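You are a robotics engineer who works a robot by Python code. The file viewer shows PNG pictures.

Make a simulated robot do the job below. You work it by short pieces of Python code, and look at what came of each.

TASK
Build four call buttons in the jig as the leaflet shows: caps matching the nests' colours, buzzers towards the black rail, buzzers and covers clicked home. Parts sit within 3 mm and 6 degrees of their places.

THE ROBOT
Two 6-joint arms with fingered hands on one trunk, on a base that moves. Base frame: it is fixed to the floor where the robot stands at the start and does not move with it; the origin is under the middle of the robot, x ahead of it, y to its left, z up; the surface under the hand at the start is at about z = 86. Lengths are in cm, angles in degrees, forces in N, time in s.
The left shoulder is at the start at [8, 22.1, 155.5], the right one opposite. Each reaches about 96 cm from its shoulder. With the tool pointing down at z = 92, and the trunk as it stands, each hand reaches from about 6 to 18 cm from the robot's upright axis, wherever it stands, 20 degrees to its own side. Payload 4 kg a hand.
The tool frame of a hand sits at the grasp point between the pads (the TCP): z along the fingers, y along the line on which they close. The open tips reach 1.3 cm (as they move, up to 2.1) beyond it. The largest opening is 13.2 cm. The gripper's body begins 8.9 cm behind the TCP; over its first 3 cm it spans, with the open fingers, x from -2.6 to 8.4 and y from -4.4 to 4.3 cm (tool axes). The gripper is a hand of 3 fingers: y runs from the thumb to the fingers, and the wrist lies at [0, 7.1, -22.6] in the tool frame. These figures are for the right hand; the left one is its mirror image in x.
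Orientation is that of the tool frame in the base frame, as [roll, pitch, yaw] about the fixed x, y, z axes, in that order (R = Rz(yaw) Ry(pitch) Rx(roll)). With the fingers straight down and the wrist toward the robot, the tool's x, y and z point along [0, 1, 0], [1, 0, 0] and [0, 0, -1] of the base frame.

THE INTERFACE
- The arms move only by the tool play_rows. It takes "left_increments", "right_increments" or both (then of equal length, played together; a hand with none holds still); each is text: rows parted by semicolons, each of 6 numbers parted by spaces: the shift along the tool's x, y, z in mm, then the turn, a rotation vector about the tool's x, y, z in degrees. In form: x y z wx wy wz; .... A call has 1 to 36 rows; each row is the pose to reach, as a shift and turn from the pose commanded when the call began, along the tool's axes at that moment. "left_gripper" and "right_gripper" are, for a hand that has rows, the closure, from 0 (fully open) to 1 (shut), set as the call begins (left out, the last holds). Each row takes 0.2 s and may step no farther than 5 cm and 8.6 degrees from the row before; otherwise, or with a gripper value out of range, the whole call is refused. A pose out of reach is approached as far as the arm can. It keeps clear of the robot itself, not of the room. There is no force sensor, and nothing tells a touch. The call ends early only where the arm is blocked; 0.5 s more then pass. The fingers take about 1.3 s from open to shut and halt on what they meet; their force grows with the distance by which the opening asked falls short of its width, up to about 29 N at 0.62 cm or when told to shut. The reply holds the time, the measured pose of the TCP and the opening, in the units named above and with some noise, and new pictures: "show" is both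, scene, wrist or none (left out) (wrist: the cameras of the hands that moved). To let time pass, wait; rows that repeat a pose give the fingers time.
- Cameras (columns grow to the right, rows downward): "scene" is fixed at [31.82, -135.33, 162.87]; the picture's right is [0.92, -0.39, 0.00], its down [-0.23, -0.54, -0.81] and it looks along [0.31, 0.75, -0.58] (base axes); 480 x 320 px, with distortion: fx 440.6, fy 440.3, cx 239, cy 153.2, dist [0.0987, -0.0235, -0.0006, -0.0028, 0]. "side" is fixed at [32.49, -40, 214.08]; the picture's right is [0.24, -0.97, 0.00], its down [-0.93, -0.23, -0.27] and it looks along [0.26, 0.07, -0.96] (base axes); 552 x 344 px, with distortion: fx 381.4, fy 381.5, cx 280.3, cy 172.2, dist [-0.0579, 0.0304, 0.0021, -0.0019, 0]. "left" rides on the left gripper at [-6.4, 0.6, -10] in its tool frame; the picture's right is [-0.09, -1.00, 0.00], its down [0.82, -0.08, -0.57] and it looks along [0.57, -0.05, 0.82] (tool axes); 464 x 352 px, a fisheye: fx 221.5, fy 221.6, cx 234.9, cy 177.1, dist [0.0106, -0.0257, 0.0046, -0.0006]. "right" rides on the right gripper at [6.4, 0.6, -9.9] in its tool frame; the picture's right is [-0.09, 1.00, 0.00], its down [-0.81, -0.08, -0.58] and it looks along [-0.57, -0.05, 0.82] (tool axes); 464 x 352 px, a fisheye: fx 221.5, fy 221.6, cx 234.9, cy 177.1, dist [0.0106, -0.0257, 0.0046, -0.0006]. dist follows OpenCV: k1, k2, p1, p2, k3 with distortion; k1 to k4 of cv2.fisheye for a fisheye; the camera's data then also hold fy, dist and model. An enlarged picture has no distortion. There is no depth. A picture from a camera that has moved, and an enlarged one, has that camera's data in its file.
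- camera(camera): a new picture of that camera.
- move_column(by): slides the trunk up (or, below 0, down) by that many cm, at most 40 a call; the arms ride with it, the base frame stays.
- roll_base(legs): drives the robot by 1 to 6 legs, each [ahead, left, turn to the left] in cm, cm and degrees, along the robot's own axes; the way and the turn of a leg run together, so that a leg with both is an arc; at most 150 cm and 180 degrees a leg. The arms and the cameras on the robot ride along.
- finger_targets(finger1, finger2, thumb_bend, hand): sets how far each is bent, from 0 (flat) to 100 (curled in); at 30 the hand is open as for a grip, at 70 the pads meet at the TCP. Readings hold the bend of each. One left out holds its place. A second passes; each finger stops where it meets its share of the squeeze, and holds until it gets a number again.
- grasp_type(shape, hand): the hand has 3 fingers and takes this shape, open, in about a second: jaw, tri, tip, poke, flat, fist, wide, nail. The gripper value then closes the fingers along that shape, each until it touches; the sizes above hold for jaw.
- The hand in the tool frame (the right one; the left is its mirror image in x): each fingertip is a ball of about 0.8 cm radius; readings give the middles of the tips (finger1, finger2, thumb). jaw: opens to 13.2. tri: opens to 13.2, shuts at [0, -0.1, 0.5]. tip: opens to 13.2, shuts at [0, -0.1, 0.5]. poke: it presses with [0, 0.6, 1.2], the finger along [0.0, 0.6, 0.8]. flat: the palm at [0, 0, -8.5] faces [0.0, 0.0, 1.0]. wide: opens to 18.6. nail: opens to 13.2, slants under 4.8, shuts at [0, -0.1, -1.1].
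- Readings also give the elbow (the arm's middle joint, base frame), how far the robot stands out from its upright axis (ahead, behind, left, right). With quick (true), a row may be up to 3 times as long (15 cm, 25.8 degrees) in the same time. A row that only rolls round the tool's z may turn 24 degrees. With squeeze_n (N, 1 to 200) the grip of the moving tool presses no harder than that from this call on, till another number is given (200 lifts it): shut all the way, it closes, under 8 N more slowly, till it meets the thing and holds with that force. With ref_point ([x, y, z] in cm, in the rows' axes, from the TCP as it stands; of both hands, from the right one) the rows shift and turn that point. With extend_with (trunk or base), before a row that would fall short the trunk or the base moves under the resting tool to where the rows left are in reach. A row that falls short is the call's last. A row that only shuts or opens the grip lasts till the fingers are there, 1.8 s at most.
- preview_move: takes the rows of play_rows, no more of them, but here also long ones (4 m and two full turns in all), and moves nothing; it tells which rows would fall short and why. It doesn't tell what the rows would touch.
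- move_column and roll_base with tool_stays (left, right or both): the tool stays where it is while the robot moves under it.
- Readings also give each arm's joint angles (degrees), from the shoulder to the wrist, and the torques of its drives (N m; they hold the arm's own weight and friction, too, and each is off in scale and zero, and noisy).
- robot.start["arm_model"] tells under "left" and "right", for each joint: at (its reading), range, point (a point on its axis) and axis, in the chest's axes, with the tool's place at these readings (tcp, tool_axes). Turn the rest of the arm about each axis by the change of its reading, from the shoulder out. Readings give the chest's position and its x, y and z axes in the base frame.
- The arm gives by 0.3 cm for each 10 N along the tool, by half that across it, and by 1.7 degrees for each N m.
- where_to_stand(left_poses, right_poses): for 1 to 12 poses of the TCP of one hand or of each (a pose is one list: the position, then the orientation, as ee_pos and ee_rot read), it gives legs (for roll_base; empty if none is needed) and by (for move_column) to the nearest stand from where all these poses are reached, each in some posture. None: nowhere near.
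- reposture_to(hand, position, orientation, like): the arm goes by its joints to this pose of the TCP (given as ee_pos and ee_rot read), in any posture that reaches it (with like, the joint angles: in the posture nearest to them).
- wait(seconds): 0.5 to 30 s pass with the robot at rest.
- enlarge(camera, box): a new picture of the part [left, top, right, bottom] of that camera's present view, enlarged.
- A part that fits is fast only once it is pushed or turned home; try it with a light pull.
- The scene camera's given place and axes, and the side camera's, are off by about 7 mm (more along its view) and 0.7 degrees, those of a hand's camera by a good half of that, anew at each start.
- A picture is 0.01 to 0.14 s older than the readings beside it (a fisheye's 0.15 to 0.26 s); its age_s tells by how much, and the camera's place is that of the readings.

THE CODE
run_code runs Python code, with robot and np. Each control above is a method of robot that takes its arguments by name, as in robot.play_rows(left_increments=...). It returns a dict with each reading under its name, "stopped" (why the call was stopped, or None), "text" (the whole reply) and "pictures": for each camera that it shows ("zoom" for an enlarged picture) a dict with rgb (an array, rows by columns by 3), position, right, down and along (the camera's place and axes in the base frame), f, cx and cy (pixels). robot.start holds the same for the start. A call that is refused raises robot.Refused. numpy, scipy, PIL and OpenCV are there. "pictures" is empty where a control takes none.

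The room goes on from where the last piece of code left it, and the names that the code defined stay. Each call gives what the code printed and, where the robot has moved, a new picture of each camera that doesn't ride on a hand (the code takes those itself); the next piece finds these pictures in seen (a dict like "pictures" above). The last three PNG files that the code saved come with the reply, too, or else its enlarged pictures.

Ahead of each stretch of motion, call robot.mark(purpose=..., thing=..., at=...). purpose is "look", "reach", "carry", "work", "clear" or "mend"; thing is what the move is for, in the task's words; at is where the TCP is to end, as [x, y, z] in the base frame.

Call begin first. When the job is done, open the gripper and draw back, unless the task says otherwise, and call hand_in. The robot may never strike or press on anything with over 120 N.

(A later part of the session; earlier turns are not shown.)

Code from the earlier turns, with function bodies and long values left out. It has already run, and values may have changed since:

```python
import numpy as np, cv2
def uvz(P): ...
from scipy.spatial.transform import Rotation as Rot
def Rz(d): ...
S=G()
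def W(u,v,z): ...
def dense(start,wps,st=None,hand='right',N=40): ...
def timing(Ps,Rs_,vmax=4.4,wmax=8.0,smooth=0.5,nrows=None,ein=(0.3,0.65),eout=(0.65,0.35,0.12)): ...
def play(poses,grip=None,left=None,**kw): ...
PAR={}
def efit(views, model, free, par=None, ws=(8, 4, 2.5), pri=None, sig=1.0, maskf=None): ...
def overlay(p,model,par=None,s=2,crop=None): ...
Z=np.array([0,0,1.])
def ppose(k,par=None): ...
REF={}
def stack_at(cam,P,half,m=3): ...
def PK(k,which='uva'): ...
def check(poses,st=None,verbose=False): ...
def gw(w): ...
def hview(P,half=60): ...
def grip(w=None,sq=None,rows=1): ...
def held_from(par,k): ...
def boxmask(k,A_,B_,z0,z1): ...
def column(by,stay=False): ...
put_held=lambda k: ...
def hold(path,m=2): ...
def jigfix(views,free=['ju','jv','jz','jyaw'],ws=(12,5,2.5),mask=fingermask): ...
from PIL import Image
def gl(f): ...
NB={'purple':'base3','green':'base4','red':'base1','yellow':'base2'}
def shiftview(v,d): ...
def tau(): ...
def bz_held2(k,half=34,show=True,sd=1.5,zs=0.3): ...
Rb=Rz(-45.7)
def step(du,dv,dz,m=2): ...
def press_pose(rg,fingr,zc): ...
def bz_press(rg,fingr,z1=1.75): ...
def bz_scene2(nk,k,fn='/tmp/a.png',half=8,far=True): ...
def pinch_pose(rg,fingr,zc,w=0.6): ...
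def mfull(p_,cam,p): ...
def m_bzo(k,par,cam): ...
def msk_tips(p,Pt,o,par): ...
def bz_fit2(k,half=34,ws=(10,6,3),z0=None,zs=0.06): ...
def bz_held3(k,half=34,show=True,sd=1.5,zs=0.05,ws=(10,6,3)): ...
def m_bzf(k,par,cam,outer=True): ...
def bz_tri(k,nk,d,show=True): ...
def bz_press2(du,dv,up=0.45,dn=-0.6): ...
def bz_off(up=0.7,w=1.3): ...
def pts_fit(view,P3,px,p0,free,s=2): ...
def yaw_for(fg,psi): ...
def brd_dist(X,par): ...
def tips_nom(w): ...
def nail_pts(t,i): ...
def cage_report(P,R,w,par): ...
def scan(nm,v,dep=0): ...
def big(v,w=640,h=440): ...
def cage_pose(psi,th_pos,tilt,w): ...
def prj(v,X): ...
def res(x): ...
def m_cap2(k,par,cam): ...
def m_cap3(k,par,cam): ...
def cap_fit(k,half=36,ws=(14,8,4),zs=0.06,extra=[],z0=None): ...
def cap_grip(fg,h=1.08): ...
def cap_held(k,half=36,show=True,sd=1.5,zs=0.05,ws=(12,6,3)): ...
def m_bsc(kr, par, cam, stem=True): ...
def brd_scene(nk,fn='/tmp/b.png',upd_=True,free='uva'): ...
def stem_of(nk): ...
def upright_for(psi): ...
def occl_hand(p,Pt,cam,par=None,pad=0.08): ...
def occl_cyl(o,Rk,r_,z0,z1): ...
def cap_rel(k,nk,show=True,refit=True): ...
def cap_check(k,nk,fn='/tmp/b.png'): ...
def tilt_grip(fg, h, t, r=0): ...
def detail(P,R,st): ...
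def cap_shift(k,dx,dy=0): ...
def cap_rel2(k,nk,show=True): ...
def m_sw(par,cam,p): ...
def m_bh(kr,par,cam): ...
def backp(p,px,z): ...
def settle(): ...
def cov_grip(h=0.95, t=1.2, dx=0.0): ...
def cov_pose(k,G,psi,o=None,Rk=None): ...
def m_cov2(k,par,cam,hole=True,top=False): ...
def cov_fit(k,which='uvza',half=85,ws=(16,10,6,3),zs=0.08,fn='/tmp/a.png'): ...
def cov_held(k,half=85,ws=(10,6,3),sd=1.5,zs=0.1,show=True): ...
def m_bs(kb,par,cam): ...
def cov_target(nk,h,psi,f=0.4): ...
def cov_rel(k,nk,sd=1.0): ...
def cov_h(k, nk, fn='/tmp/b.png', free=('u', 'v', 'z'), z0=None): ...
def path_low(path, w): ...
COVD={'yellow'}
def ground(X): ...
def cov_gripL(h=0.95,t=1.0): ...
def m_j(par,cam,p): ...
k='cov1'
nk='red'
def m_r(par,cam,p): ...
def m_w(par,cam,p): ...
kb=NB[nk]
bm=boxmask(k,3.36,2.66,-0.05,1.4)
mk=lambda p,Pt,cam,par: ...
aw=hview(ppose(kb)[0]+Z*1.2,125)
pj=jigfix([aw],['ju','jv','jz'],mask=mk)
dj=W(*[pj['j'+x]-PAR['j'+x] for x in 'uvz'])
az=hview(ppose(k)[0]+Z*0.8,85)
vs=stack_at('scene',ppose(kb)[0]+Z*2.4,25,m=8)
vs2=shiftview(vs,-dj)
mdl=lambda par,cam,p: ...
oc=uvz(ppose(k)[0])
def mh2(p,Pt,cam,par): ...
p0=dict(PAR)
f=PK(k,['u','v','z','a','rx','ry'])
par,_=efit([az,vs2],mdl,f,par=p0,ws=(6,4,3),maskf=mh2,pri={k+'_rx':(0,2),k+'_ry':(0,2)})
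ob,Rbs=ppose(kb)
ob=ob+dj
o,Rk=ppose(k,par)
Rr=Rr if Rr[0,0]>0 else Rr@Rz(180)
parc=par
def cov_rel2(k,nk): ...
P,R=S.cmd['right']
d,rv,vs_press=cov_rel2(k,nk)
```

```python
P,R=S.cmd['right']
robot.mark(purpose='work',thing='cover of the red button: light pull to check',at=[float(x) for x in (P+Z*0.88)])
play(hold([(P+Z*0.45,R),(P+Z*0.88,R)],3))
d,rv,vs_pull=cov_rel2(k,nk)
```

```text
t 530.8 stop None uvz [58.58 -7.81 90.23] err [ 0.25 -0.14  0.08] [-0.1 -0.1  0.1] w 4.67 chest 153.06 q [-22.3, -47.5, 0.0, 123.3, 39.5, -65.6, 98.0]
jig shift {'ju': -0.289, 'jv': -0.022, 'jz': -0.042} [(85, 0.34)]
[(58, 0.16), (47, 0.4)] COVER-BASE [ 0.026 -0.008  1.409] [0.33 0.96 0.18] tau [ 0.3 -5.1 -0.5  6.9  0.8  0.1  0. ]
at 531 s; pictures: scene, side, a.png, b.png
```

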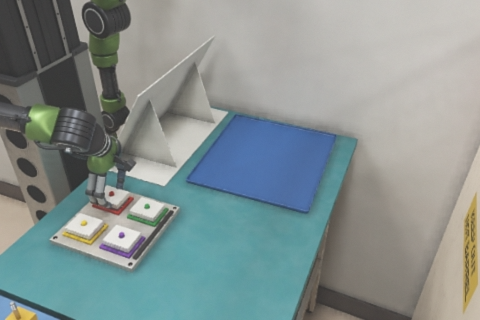

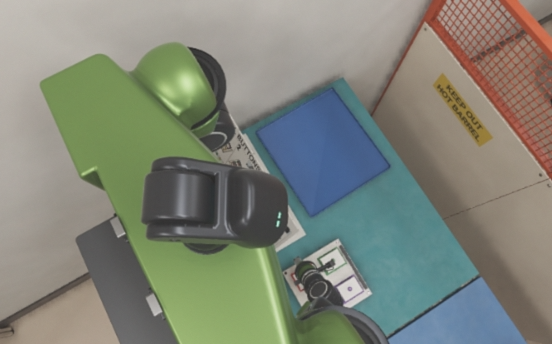

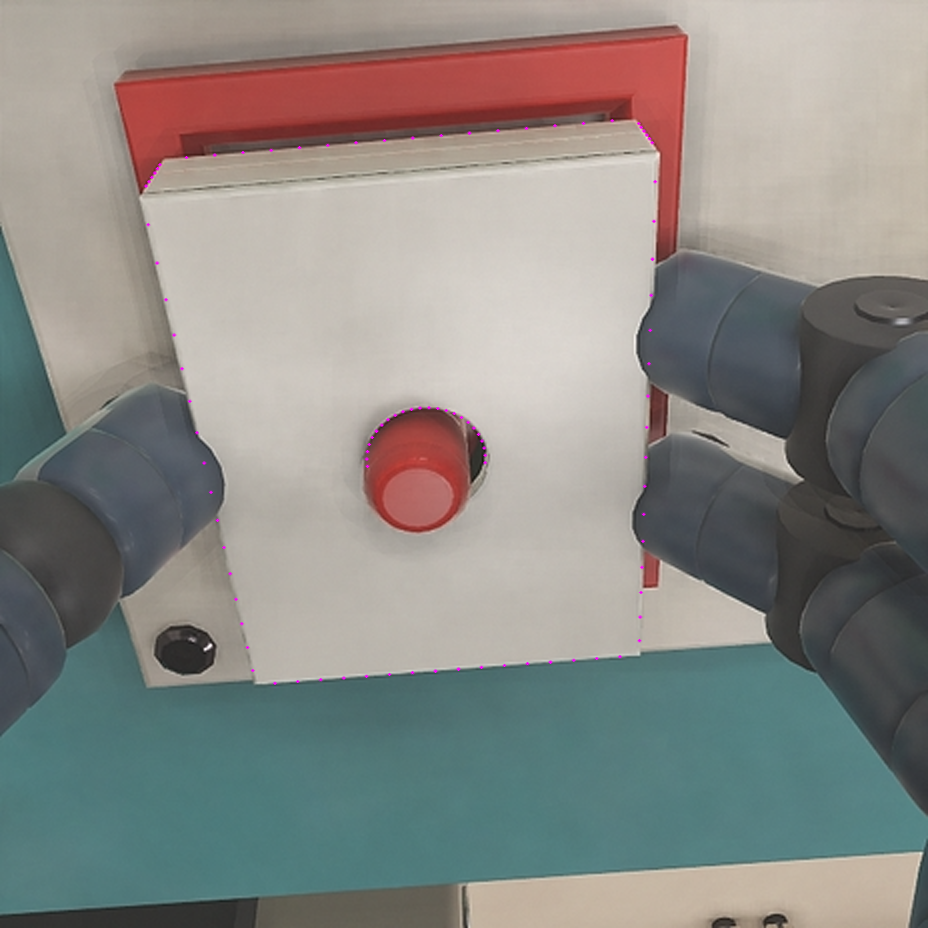

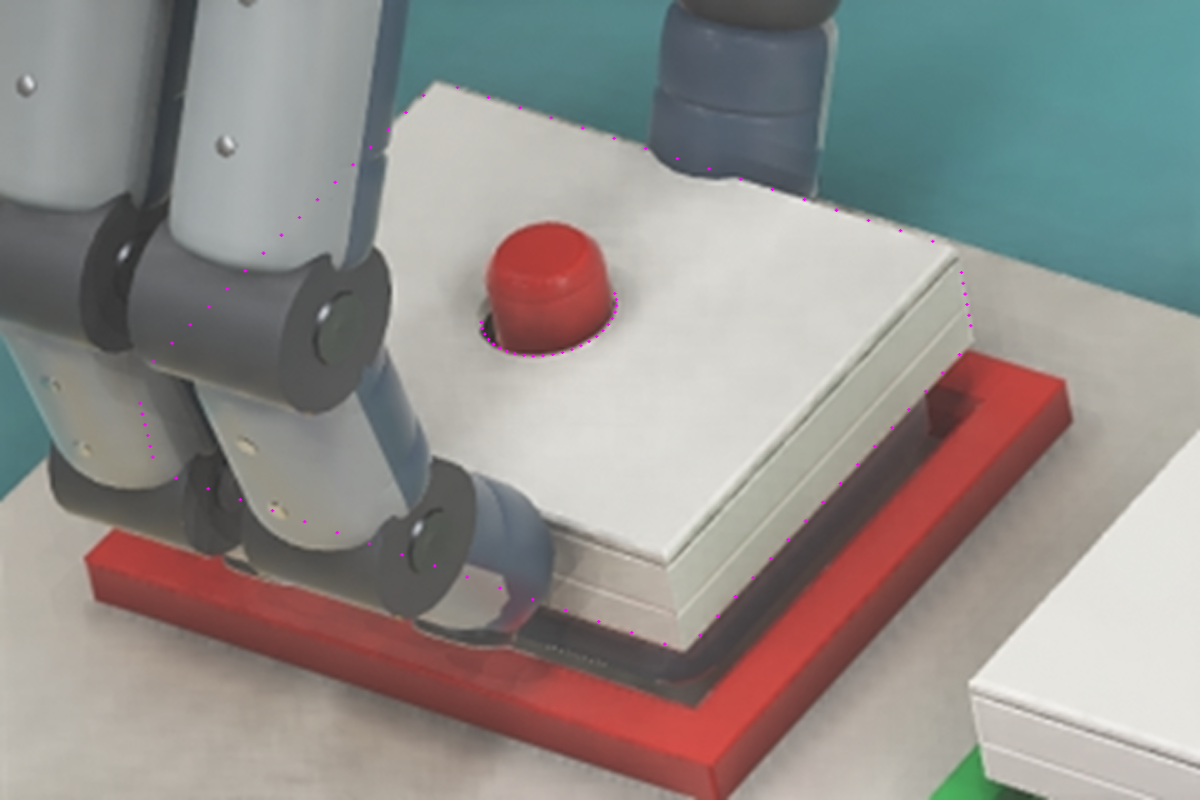

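```python
P,R=S.cmd['right']
robot.mark(purpose='carry',thing='red call button: set back in its nest',at=[float(x) for x in (P-Z*0.52)])
play([(P-Z*0.28,R),(P-Z*0.52,R)])
P,R=S.cmd['right']
robot.mark(purpose='clear',thing='red call button',at=[float(x) for x in (P+W(0,-4,14))])
grip(w=6.3,rows=2)
COVD.add(nk)
print(cov_h(k,nk))
```

```text
t 531.5 stop None uvz [58.57 -7.86 89.73] err [ 0.21 -0.17  0.1 ] [-0.  -0.1  0.1] w 4.67 chest 153.07 q [-22.2, -47.3, 0.0, 122.5, 39.8, -65.2, 97.4]
t 532.9 stop None uvz [58.58 -7.87 89.7 ] err [ 0.21 -0.18  0.07] [-0.  -0.1  0.1] w 6.24 chest 153.06 q [-22.2, -47.3, 0.0, 122.3, 39.9, -65.1, 97.2]
tips [[1.26, 3.85, 0.42], [-1.19, 3.89, 0.49], [-0.06, -4.06, 0.33]]
cover-base (v held) [ 0.027 -0.     1.017] [(43, 0.1)] tau [ 0.3 -5.6 -0.3  6.6  0.4  0.1  0. ]
{'position': array([  31.82, -135.33,  162.87]), 'right': array([ 0.9223, -0.3864,  0.    ]), 'down': array([-0.2257, -0.5387, -0.8117]), 'along': array([ 0.3136,  0.7487, -0.584 ]), 'f': 4607.0, 'cx': 1531.7, 'cy': -324.4, 'age_s': 0.047, 'rgb': array([[[154, 158, 156],
        [153, 157, 156],
        [152, 156, 155],
        ...,
        [ 92, 152, 154],
        [ 92, 152, 155],
        [ 92, 152, 155]],

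       [[154, 157, 157],
        [153, 157, 156],
        [151, 155, 154],
        ...,
        [ 92, 152, 155],
        [ 92, 152, 155],
        [ 92, 152, 155]],

       [[154, 158, 157],
        [154, 158, 158],
        [152, 156, 156],
        ...,
        [ 92, 152, 155],
        [ 93, 153, 156],
        [ 93, 153, 156]],

       ...,

       [[186, 182, 172],
        [186, 182, 172],
        [185, 180, 170],
        ...,
        [191, 186, 181],
        [185, 179, 175],
        [183, 177, 173]],

       [[185, 181, 171],
        [186, 181, 172],
        [184, 179, 169],
        ...,
        [203, 198, 194],
        [197, 192, 188],
        [195, 191, 186]],

       [[185, 181, 171],
        [185, 180, 171],
        [183, 179, 169],
        ...,
        [217, 212, 208],
        [217, 213, 209],
        [214, 209, 206]]], shape=(320, 480, 3), dtype=uint8), '_rgb': array([[[153.55037, 157.31639, 156.23407],
        [152.89793, 156.82304, 155.80568],
        [151.56853, 155.7755 , 154.79292],
        ...,
        [ 92.0082 , 151.99876, 154.55702],
        [ 92.01524, 152.01527, 154.89272],
        [ 92.01898, 152.0191 , 155.00807]],

       [[153.63298, 157.30289, 156.60463],
        [152.98056, 156.86917, 156.11133],
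        [151.55475, 155.718  , 154.93071],
        ...,
        [ 92.05944, 152.05385, 154.89464],
        [ 92.17097, 152.17854, 155.13434],
        [ 92.21116, 152.22069, 155.21666]],

       [[153.98593, 157.86888, 157.2337 ],
        [153.43346, 157.39333, 156.93817],
        [152.00952, 156.05368, 155.78525],
        ...,
        [ 92.33962, 152.38185, 155.37433],
        [ 92.66239, 152.83316, 155.8291 ],
        [ 92.77396, 152.99034, 155.98466]],

       ...,

       [[186.07362, 181.8725 , 172.1717 ],
        [185.86453, 181.4042 , 171.69774],
        [184.28374, 179.46556, 169.56744],
        ...,
        [194.97525, 189.41911, 184.86037],
        [190.72954, 184.98264, 180.77771],
        [189.11076, 183.36946, 179.24284]],

       [[185.43901, 181.09718, 171.42912],
        [185.25485, 180.6216 , 171.08601],
        [183.35689, 178.52776, 168.74094],
        ...,
        [203.35846, 198.13728, 194.1281 ],
        [199.23601, 194.28793, 190.17238],
        [197.46762, 192.66698, 188.44972]],

       [[185.15726, 180.74596, 171.14899],
        [184.87154, 180.20517, 170.77899],
        [182.7908 , 178.1291 , 168.4518 ],
        ...,
        [209.94026, 204.84726, 201.0352 ],
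        [208.18422, 203.57387, 199.61182],
        [206.75134, 202.2004 , 198.29076]]],
      shape=(320, 480, 3), dtype=float32)}
at 533 s; pictures: scene, side, b.png
```

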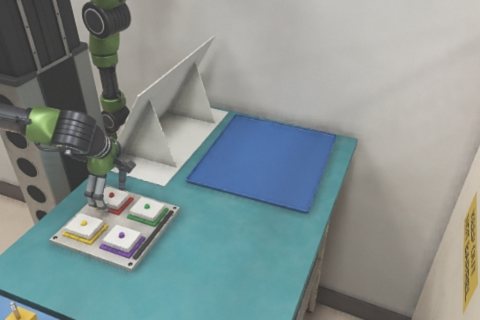

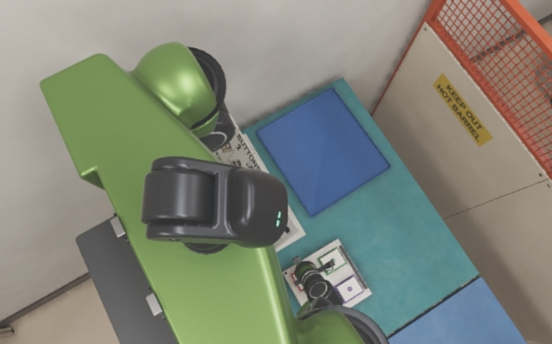

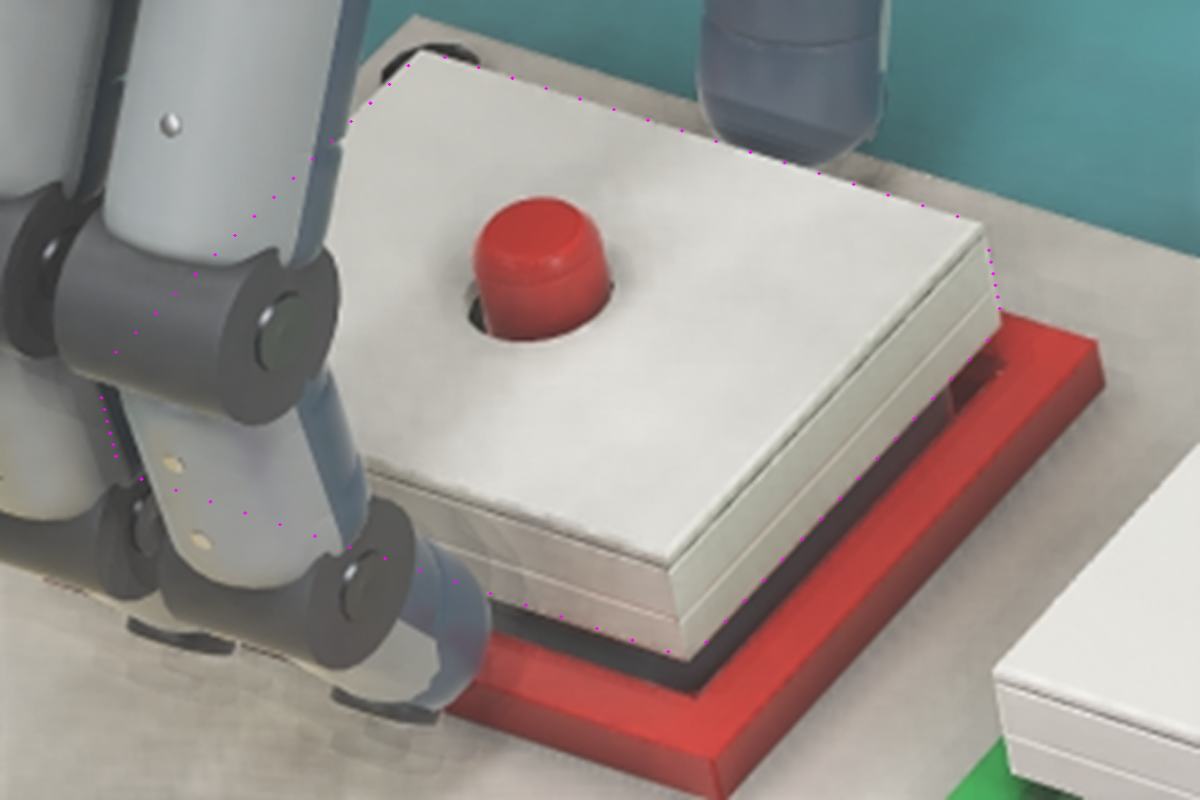

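```python
P,R=S.cmd['right'];print(S.st,uvz(P),P)
for off in [(0,0,12),(0,-5,14),(-4,-8,15),(0,-12,16),(-6,-14,16)]:
    B=(P+W(*off),R)
    ps=timing(*dense((P,R),[(P+Z*4,R),B],N=20),vmax=3.5)
    print(off,end=' ');Q=check(ps)
    if Q is not None: print('   ',Q[-1].round(0))
```

```text
(np.float64(34.60793363199885), np.float64(-28.14787466757494), np.float64(-45.6384313572705), 153.13) [58.30287726 -7.90021774 89.62926785] [ 35.06549223 -47.24457844  89.62926785]
(0, 0, 12) 7 rows; leaflet 5.5 wall 50.3 self 9.1 jmargin 3.1 J4min 124 low 88.1 tilt 1 dq 5
    [-21. -53.   0. 144.  37. -78. 107.]
(0, -5, 14) 8 rows; leaflet 6.7 wall 48.5 self -7.0 jmargin -0.3 J4min 124 low 88.1 tilt 1 dq 12
    [  22.  -53.    0.  147.   37. -108.   74.]
(-4, -8, 15) 9 rows; leaflet 6.7 wall 32.7 self -7.0 jmargin -14.9 J4min 124 low 88.1 tilt 1 dq 23
    [  68.  -55.    0.  149.   17. -130.   28.]
(0, -12, 16) 9 rows; leaflet 6.7 wall 39.9 self -7.0 jmargin -20.6 J4min 124 low 88.2 tilt 1 dq 21
    [  57.  -43.    0.  148.   28. -136.   47.]
(-6, -14, 16) 10 rows; leaflet 6.7 wall 33.4 self -7.0 jmargin -29.0 J4min 124 low 88.2 tilt 1 dq 28
    [  89.  -42.    0.  148.    0. -144.    1.]
at 533 s; pictures: none, as the robot has not moved
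```

```python
for off in [(0,0,11),(3,0,14),(5,0,16),(6,-2,16),(8,-2,18),(4,-2,13)]:
    B=(P+W(*off),R)
    ps=timing(*dense((P,R),[(P+Z*3.5,R),B],N=20),vmax=3.5)
    print(off,end=' ');Q=check(ps)
    if Q is not None: print('   ',Q[-1].round(0))
print(S.r['text'][:1500])
```

```text
(0, 0, 11) 7 rows; leaflet 5.6 wall 50.3 self 9.1 jmargin 4.8 J4min 124 low 88.0 tilt 1 dq 5
    [-21. -53.   0. 142.  37. -77. 106.]
(3, 0, 14) 8 rows; leaflet 5.8 wall 50.3 self 7.6 jmargin 1.1 J4min 124 low 88.1 tilt 1 dq 5
    [-15. -47.   0. 146.  37. -89. 106.]
(5, 0, 16) 8 rows; leaflet 5.9 wall 50.3 self 7.2 jmargin -0.8 J4min 124 low 88.2 tilt 1 dq 6
    [-12. -42.   0. 148.  38. -95. 108.]
(6, -2, 16) 8 rows; leaflet 6.7 wall 50.3 self 3.7 jmargin -0.2 J4min 124 low 88.3 tilt 1 dq 8
    [  -2.  -41.    0.  147.   40. -102.  101.]
(8, -2, 18) 9 rows; leaflet 6.7 wall 50.3 self 3.5 jmargin -1.6 J4min 124 low 88.2 tilt 1 dq 8
    [  -2.  -36.    0.  149.   41. -107.  106.]
(4, -2, 13) 7 rows; leaflet 6.7 wall 50.3 self 3.9 jmargin 3.2 J4min 124 low 88.2 tilt 1 dq 9
    [ -2. -46.   0. 144.  39. -95.  96.]
time_s: 532.9
left_ee_pos: [40.05, 3.17, 62.16]
left_ee_rot: [177.7, 0.0, 36.4]
left_width: 13.2
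left_shape: jaw
left_bend: [30.0, 30.0, 30.0]
left_fingertips: [[-1.17, 7.3, 0.47], [1.24, 7.43, 0.49], [0.02, -7.46, 0.44]]
left_joint angles: [-7.9, -31.4, 0.0, 30.5, -0.1, -36.9, 0.0]
left_joint torques: [0.14, -6.4, -0.36, -2.42, 0.08, -0.44, 0.0]
left_elbow: [46.2, -5.24, 119.17]
right_ee_pos: [35.28, -47.42, 89.7]
right_ee_rot: [178.6, 0.0, -44.8]
right_width: 6.24
right_shape: jaw
right_bend: [51.0, 51.0, 50.0]
right_fingertips: [[1.26, 3.85, 0.42], [-1.19, 3.89, 0.49], [-0.06, -4.06, 0.33]]
right_joint angles: [-22.2, -47.3, 0.0, 122.3, 39.9, -65.1, 97.2]
right_joint torques: [0.31, -5.59, -0.33, 6.57, 0.35, 0.07, 0.04]
right_elbow: [1.31, -39.4, 124.76]
right joints allow a turn about the tool's z of: [20.0, -80.0]
trunk travel left (down, up): [-78.4, 5.6]
robot x, y, heading: [34.38, -28.41, -45.5]
stands out: [29.0, 29.0, 30.2, 38.4]
chest position: [34.4, -27.94, 153.06]
chest axes: [[0.6995, -0.7147, 0.0009], [0.7147, 0.6995, 0.0], [-0.0007, 0.0006, 1.0]]
at 533 s; pictures: none, as the robot has not moved
```

```python
P,R=S.cmd['right']
B=(P+Z*5+W(2,-1,11),R)
st2=(*S.st[:3],S.st[3]+5)
ps=timing(*dense((P+Z*5,R),[B],N=20),vmax=3.5)
Q=check(ps,st=st2)
robot.mark(purpose='clear',thing='the four finished call buttons',at=[float(x) for x in B[0]])
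column(5)
r=play(ps,grip=0.0)
vs=stack_at('scene',W(63.5,-13,89),55,m=8)
Image.fromarray(vs['rgb']).resize((1200,800),Image.LANCZOS).save('/tmp/a.png')
h=robot.camera(camera='right')['pictures']['right']
Image.fromarray(h['rgb']).resize((928,704),Image.LANCZOS).save('/tmp/b.png')
```

```text
7 rows; leaflet 6.2 wall 50.4 self 6.5 jmargin 5.5 J4min 124 low 93.0 tilt 1 dq 5
t 534.3 stop None uvz [58.59 -7.86 94.56] err [ 0.22 -0.18 -0.07] [-0.  -0.1  0.1] w 6.24 chest 158.15 q [-21.7, -47.3, 0.0, 122.2, 39.9, -65.3, 96.8]
t 536.1 stop None uvz [ 60.53  -8.75 105.63] err [ 0.26 -0.06  0.  ] [-0.  -0.1  0.1] w 13.11 chest 158.15 q [-10.8, -48.9, 0.0, 141.5, 38.0, -85.9, 99.6]
at 536 s; pictures: scene, side, a.png, b.png
```

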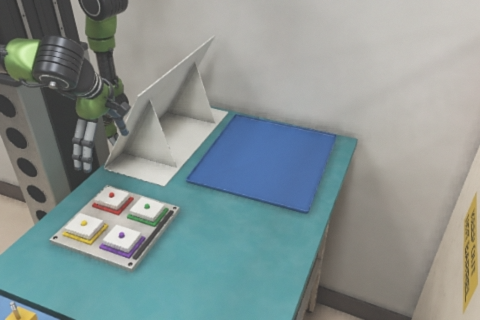

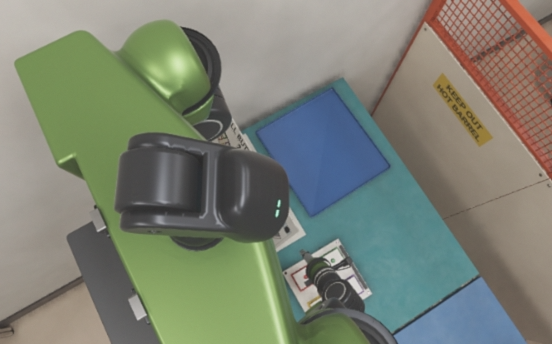

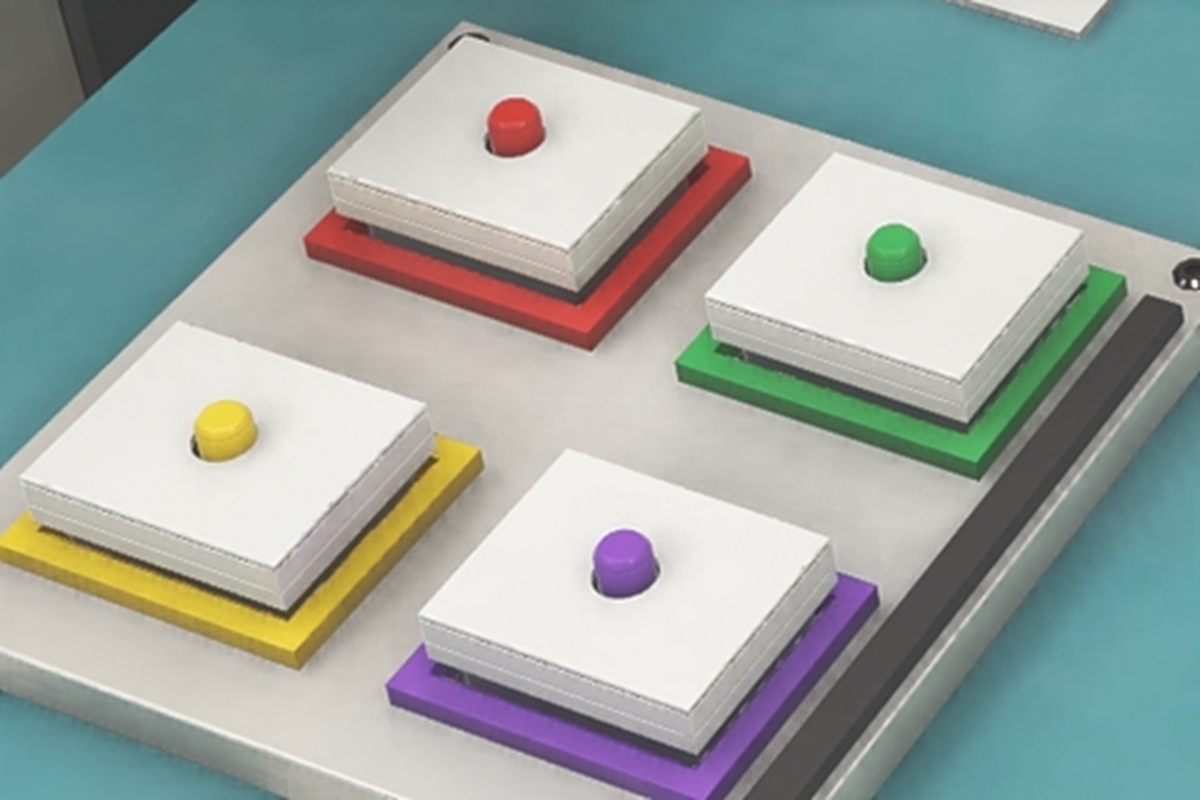

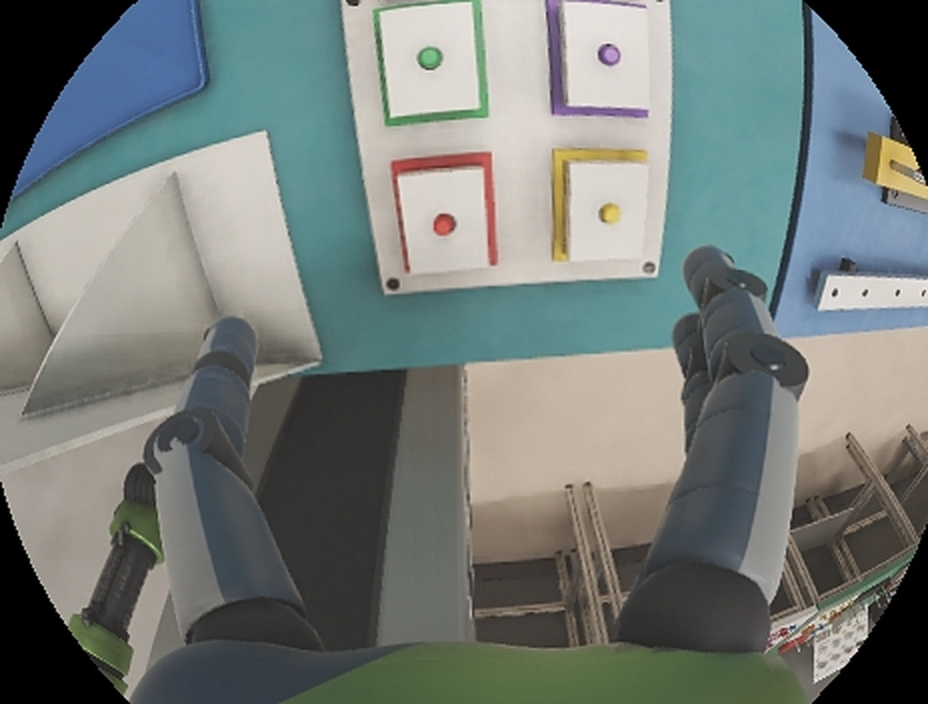

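```python
print(NB,[x for x in PAR if x.startswith('cov') and x.endswith('_u')])
S.held=None if False else S.held
for nk_ in ['red','green','purple','yellow']:
    kb=NB[nk_];ob,Rbs=ppose(kb);kk='cov1'
    v_=stack_at('scene',ob+Z*1.9,22,m=8)
    p0=dict(PAR);uv=uvz(ob);p0[kk+'_u'],p0[kk+'_v'],p0[kk+'_z']=uv[0],uv[1],uv[2]+1.02;p0[kk+'_rx']=p0[kk+'_ry']=0;p0[kk+'_a']=PAR[kb+'_a'] if abs(((PAR[kb+'_a']+90)%180)-90)<10 else 0
    REF[kk]=ppose(kk,p0);mdl=lambda par,cam,p:m_cov2(kk,par,cam)
    par,_=efit([v_],mdl,PK(kk,['u','z','a']),par=p0,ws=(6,4,3));REF.pop(kk)
    o,Rk=ppose(kk,par);print(nk_,'cover-base',(Rbs.T@(o-ob)).round(3),'yaw',round(par[kk+'_a'],2),'cover uv',uvz(o)[:2].round(2),efit.info)
```

```text
{'purple': 'base3', 'green': 'base4', 'red': 'base1', 'yellow': 'base2'} ['cov1_u', 'cov2_u', 'cov3_u', 'cov4_u']
red cover-base [-0.016  0.     1.013] yaw 0.2 cover uv [58.44 -7.89] [(79, 0.21)]
green cover-base [-0.    -0.     1.004] yaw -0.08 cover uv [68.61 -7.92] [(77, 0.38)]
purple cover-base [-0.002  0.     1.007] yaw 0.29 cover uv [ 68.63 -18.11] [(75, 0.38)]
yellow cover-base [ 0.048 -0.     1.001] yaw -0.11 cover uv [ 58.58 -18.25] [(72, 0.57)]
at 536 s; pictures: 22704_zoom.png, 22706_zoom.png, 22708_zoom.png
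```

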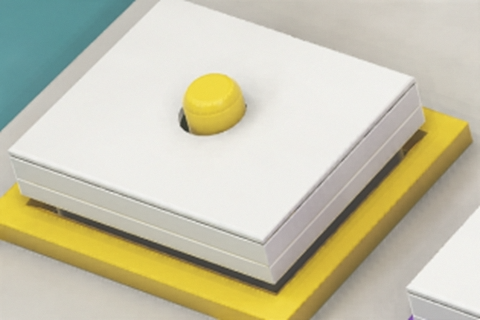

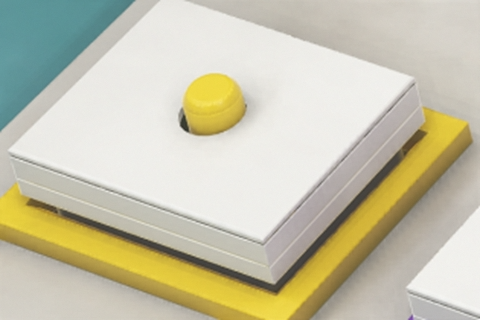

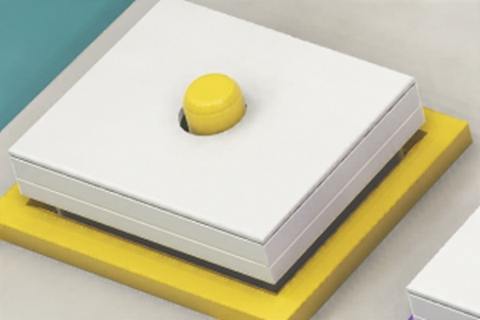

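Request:
hand_in()

```text
Handed in.
```

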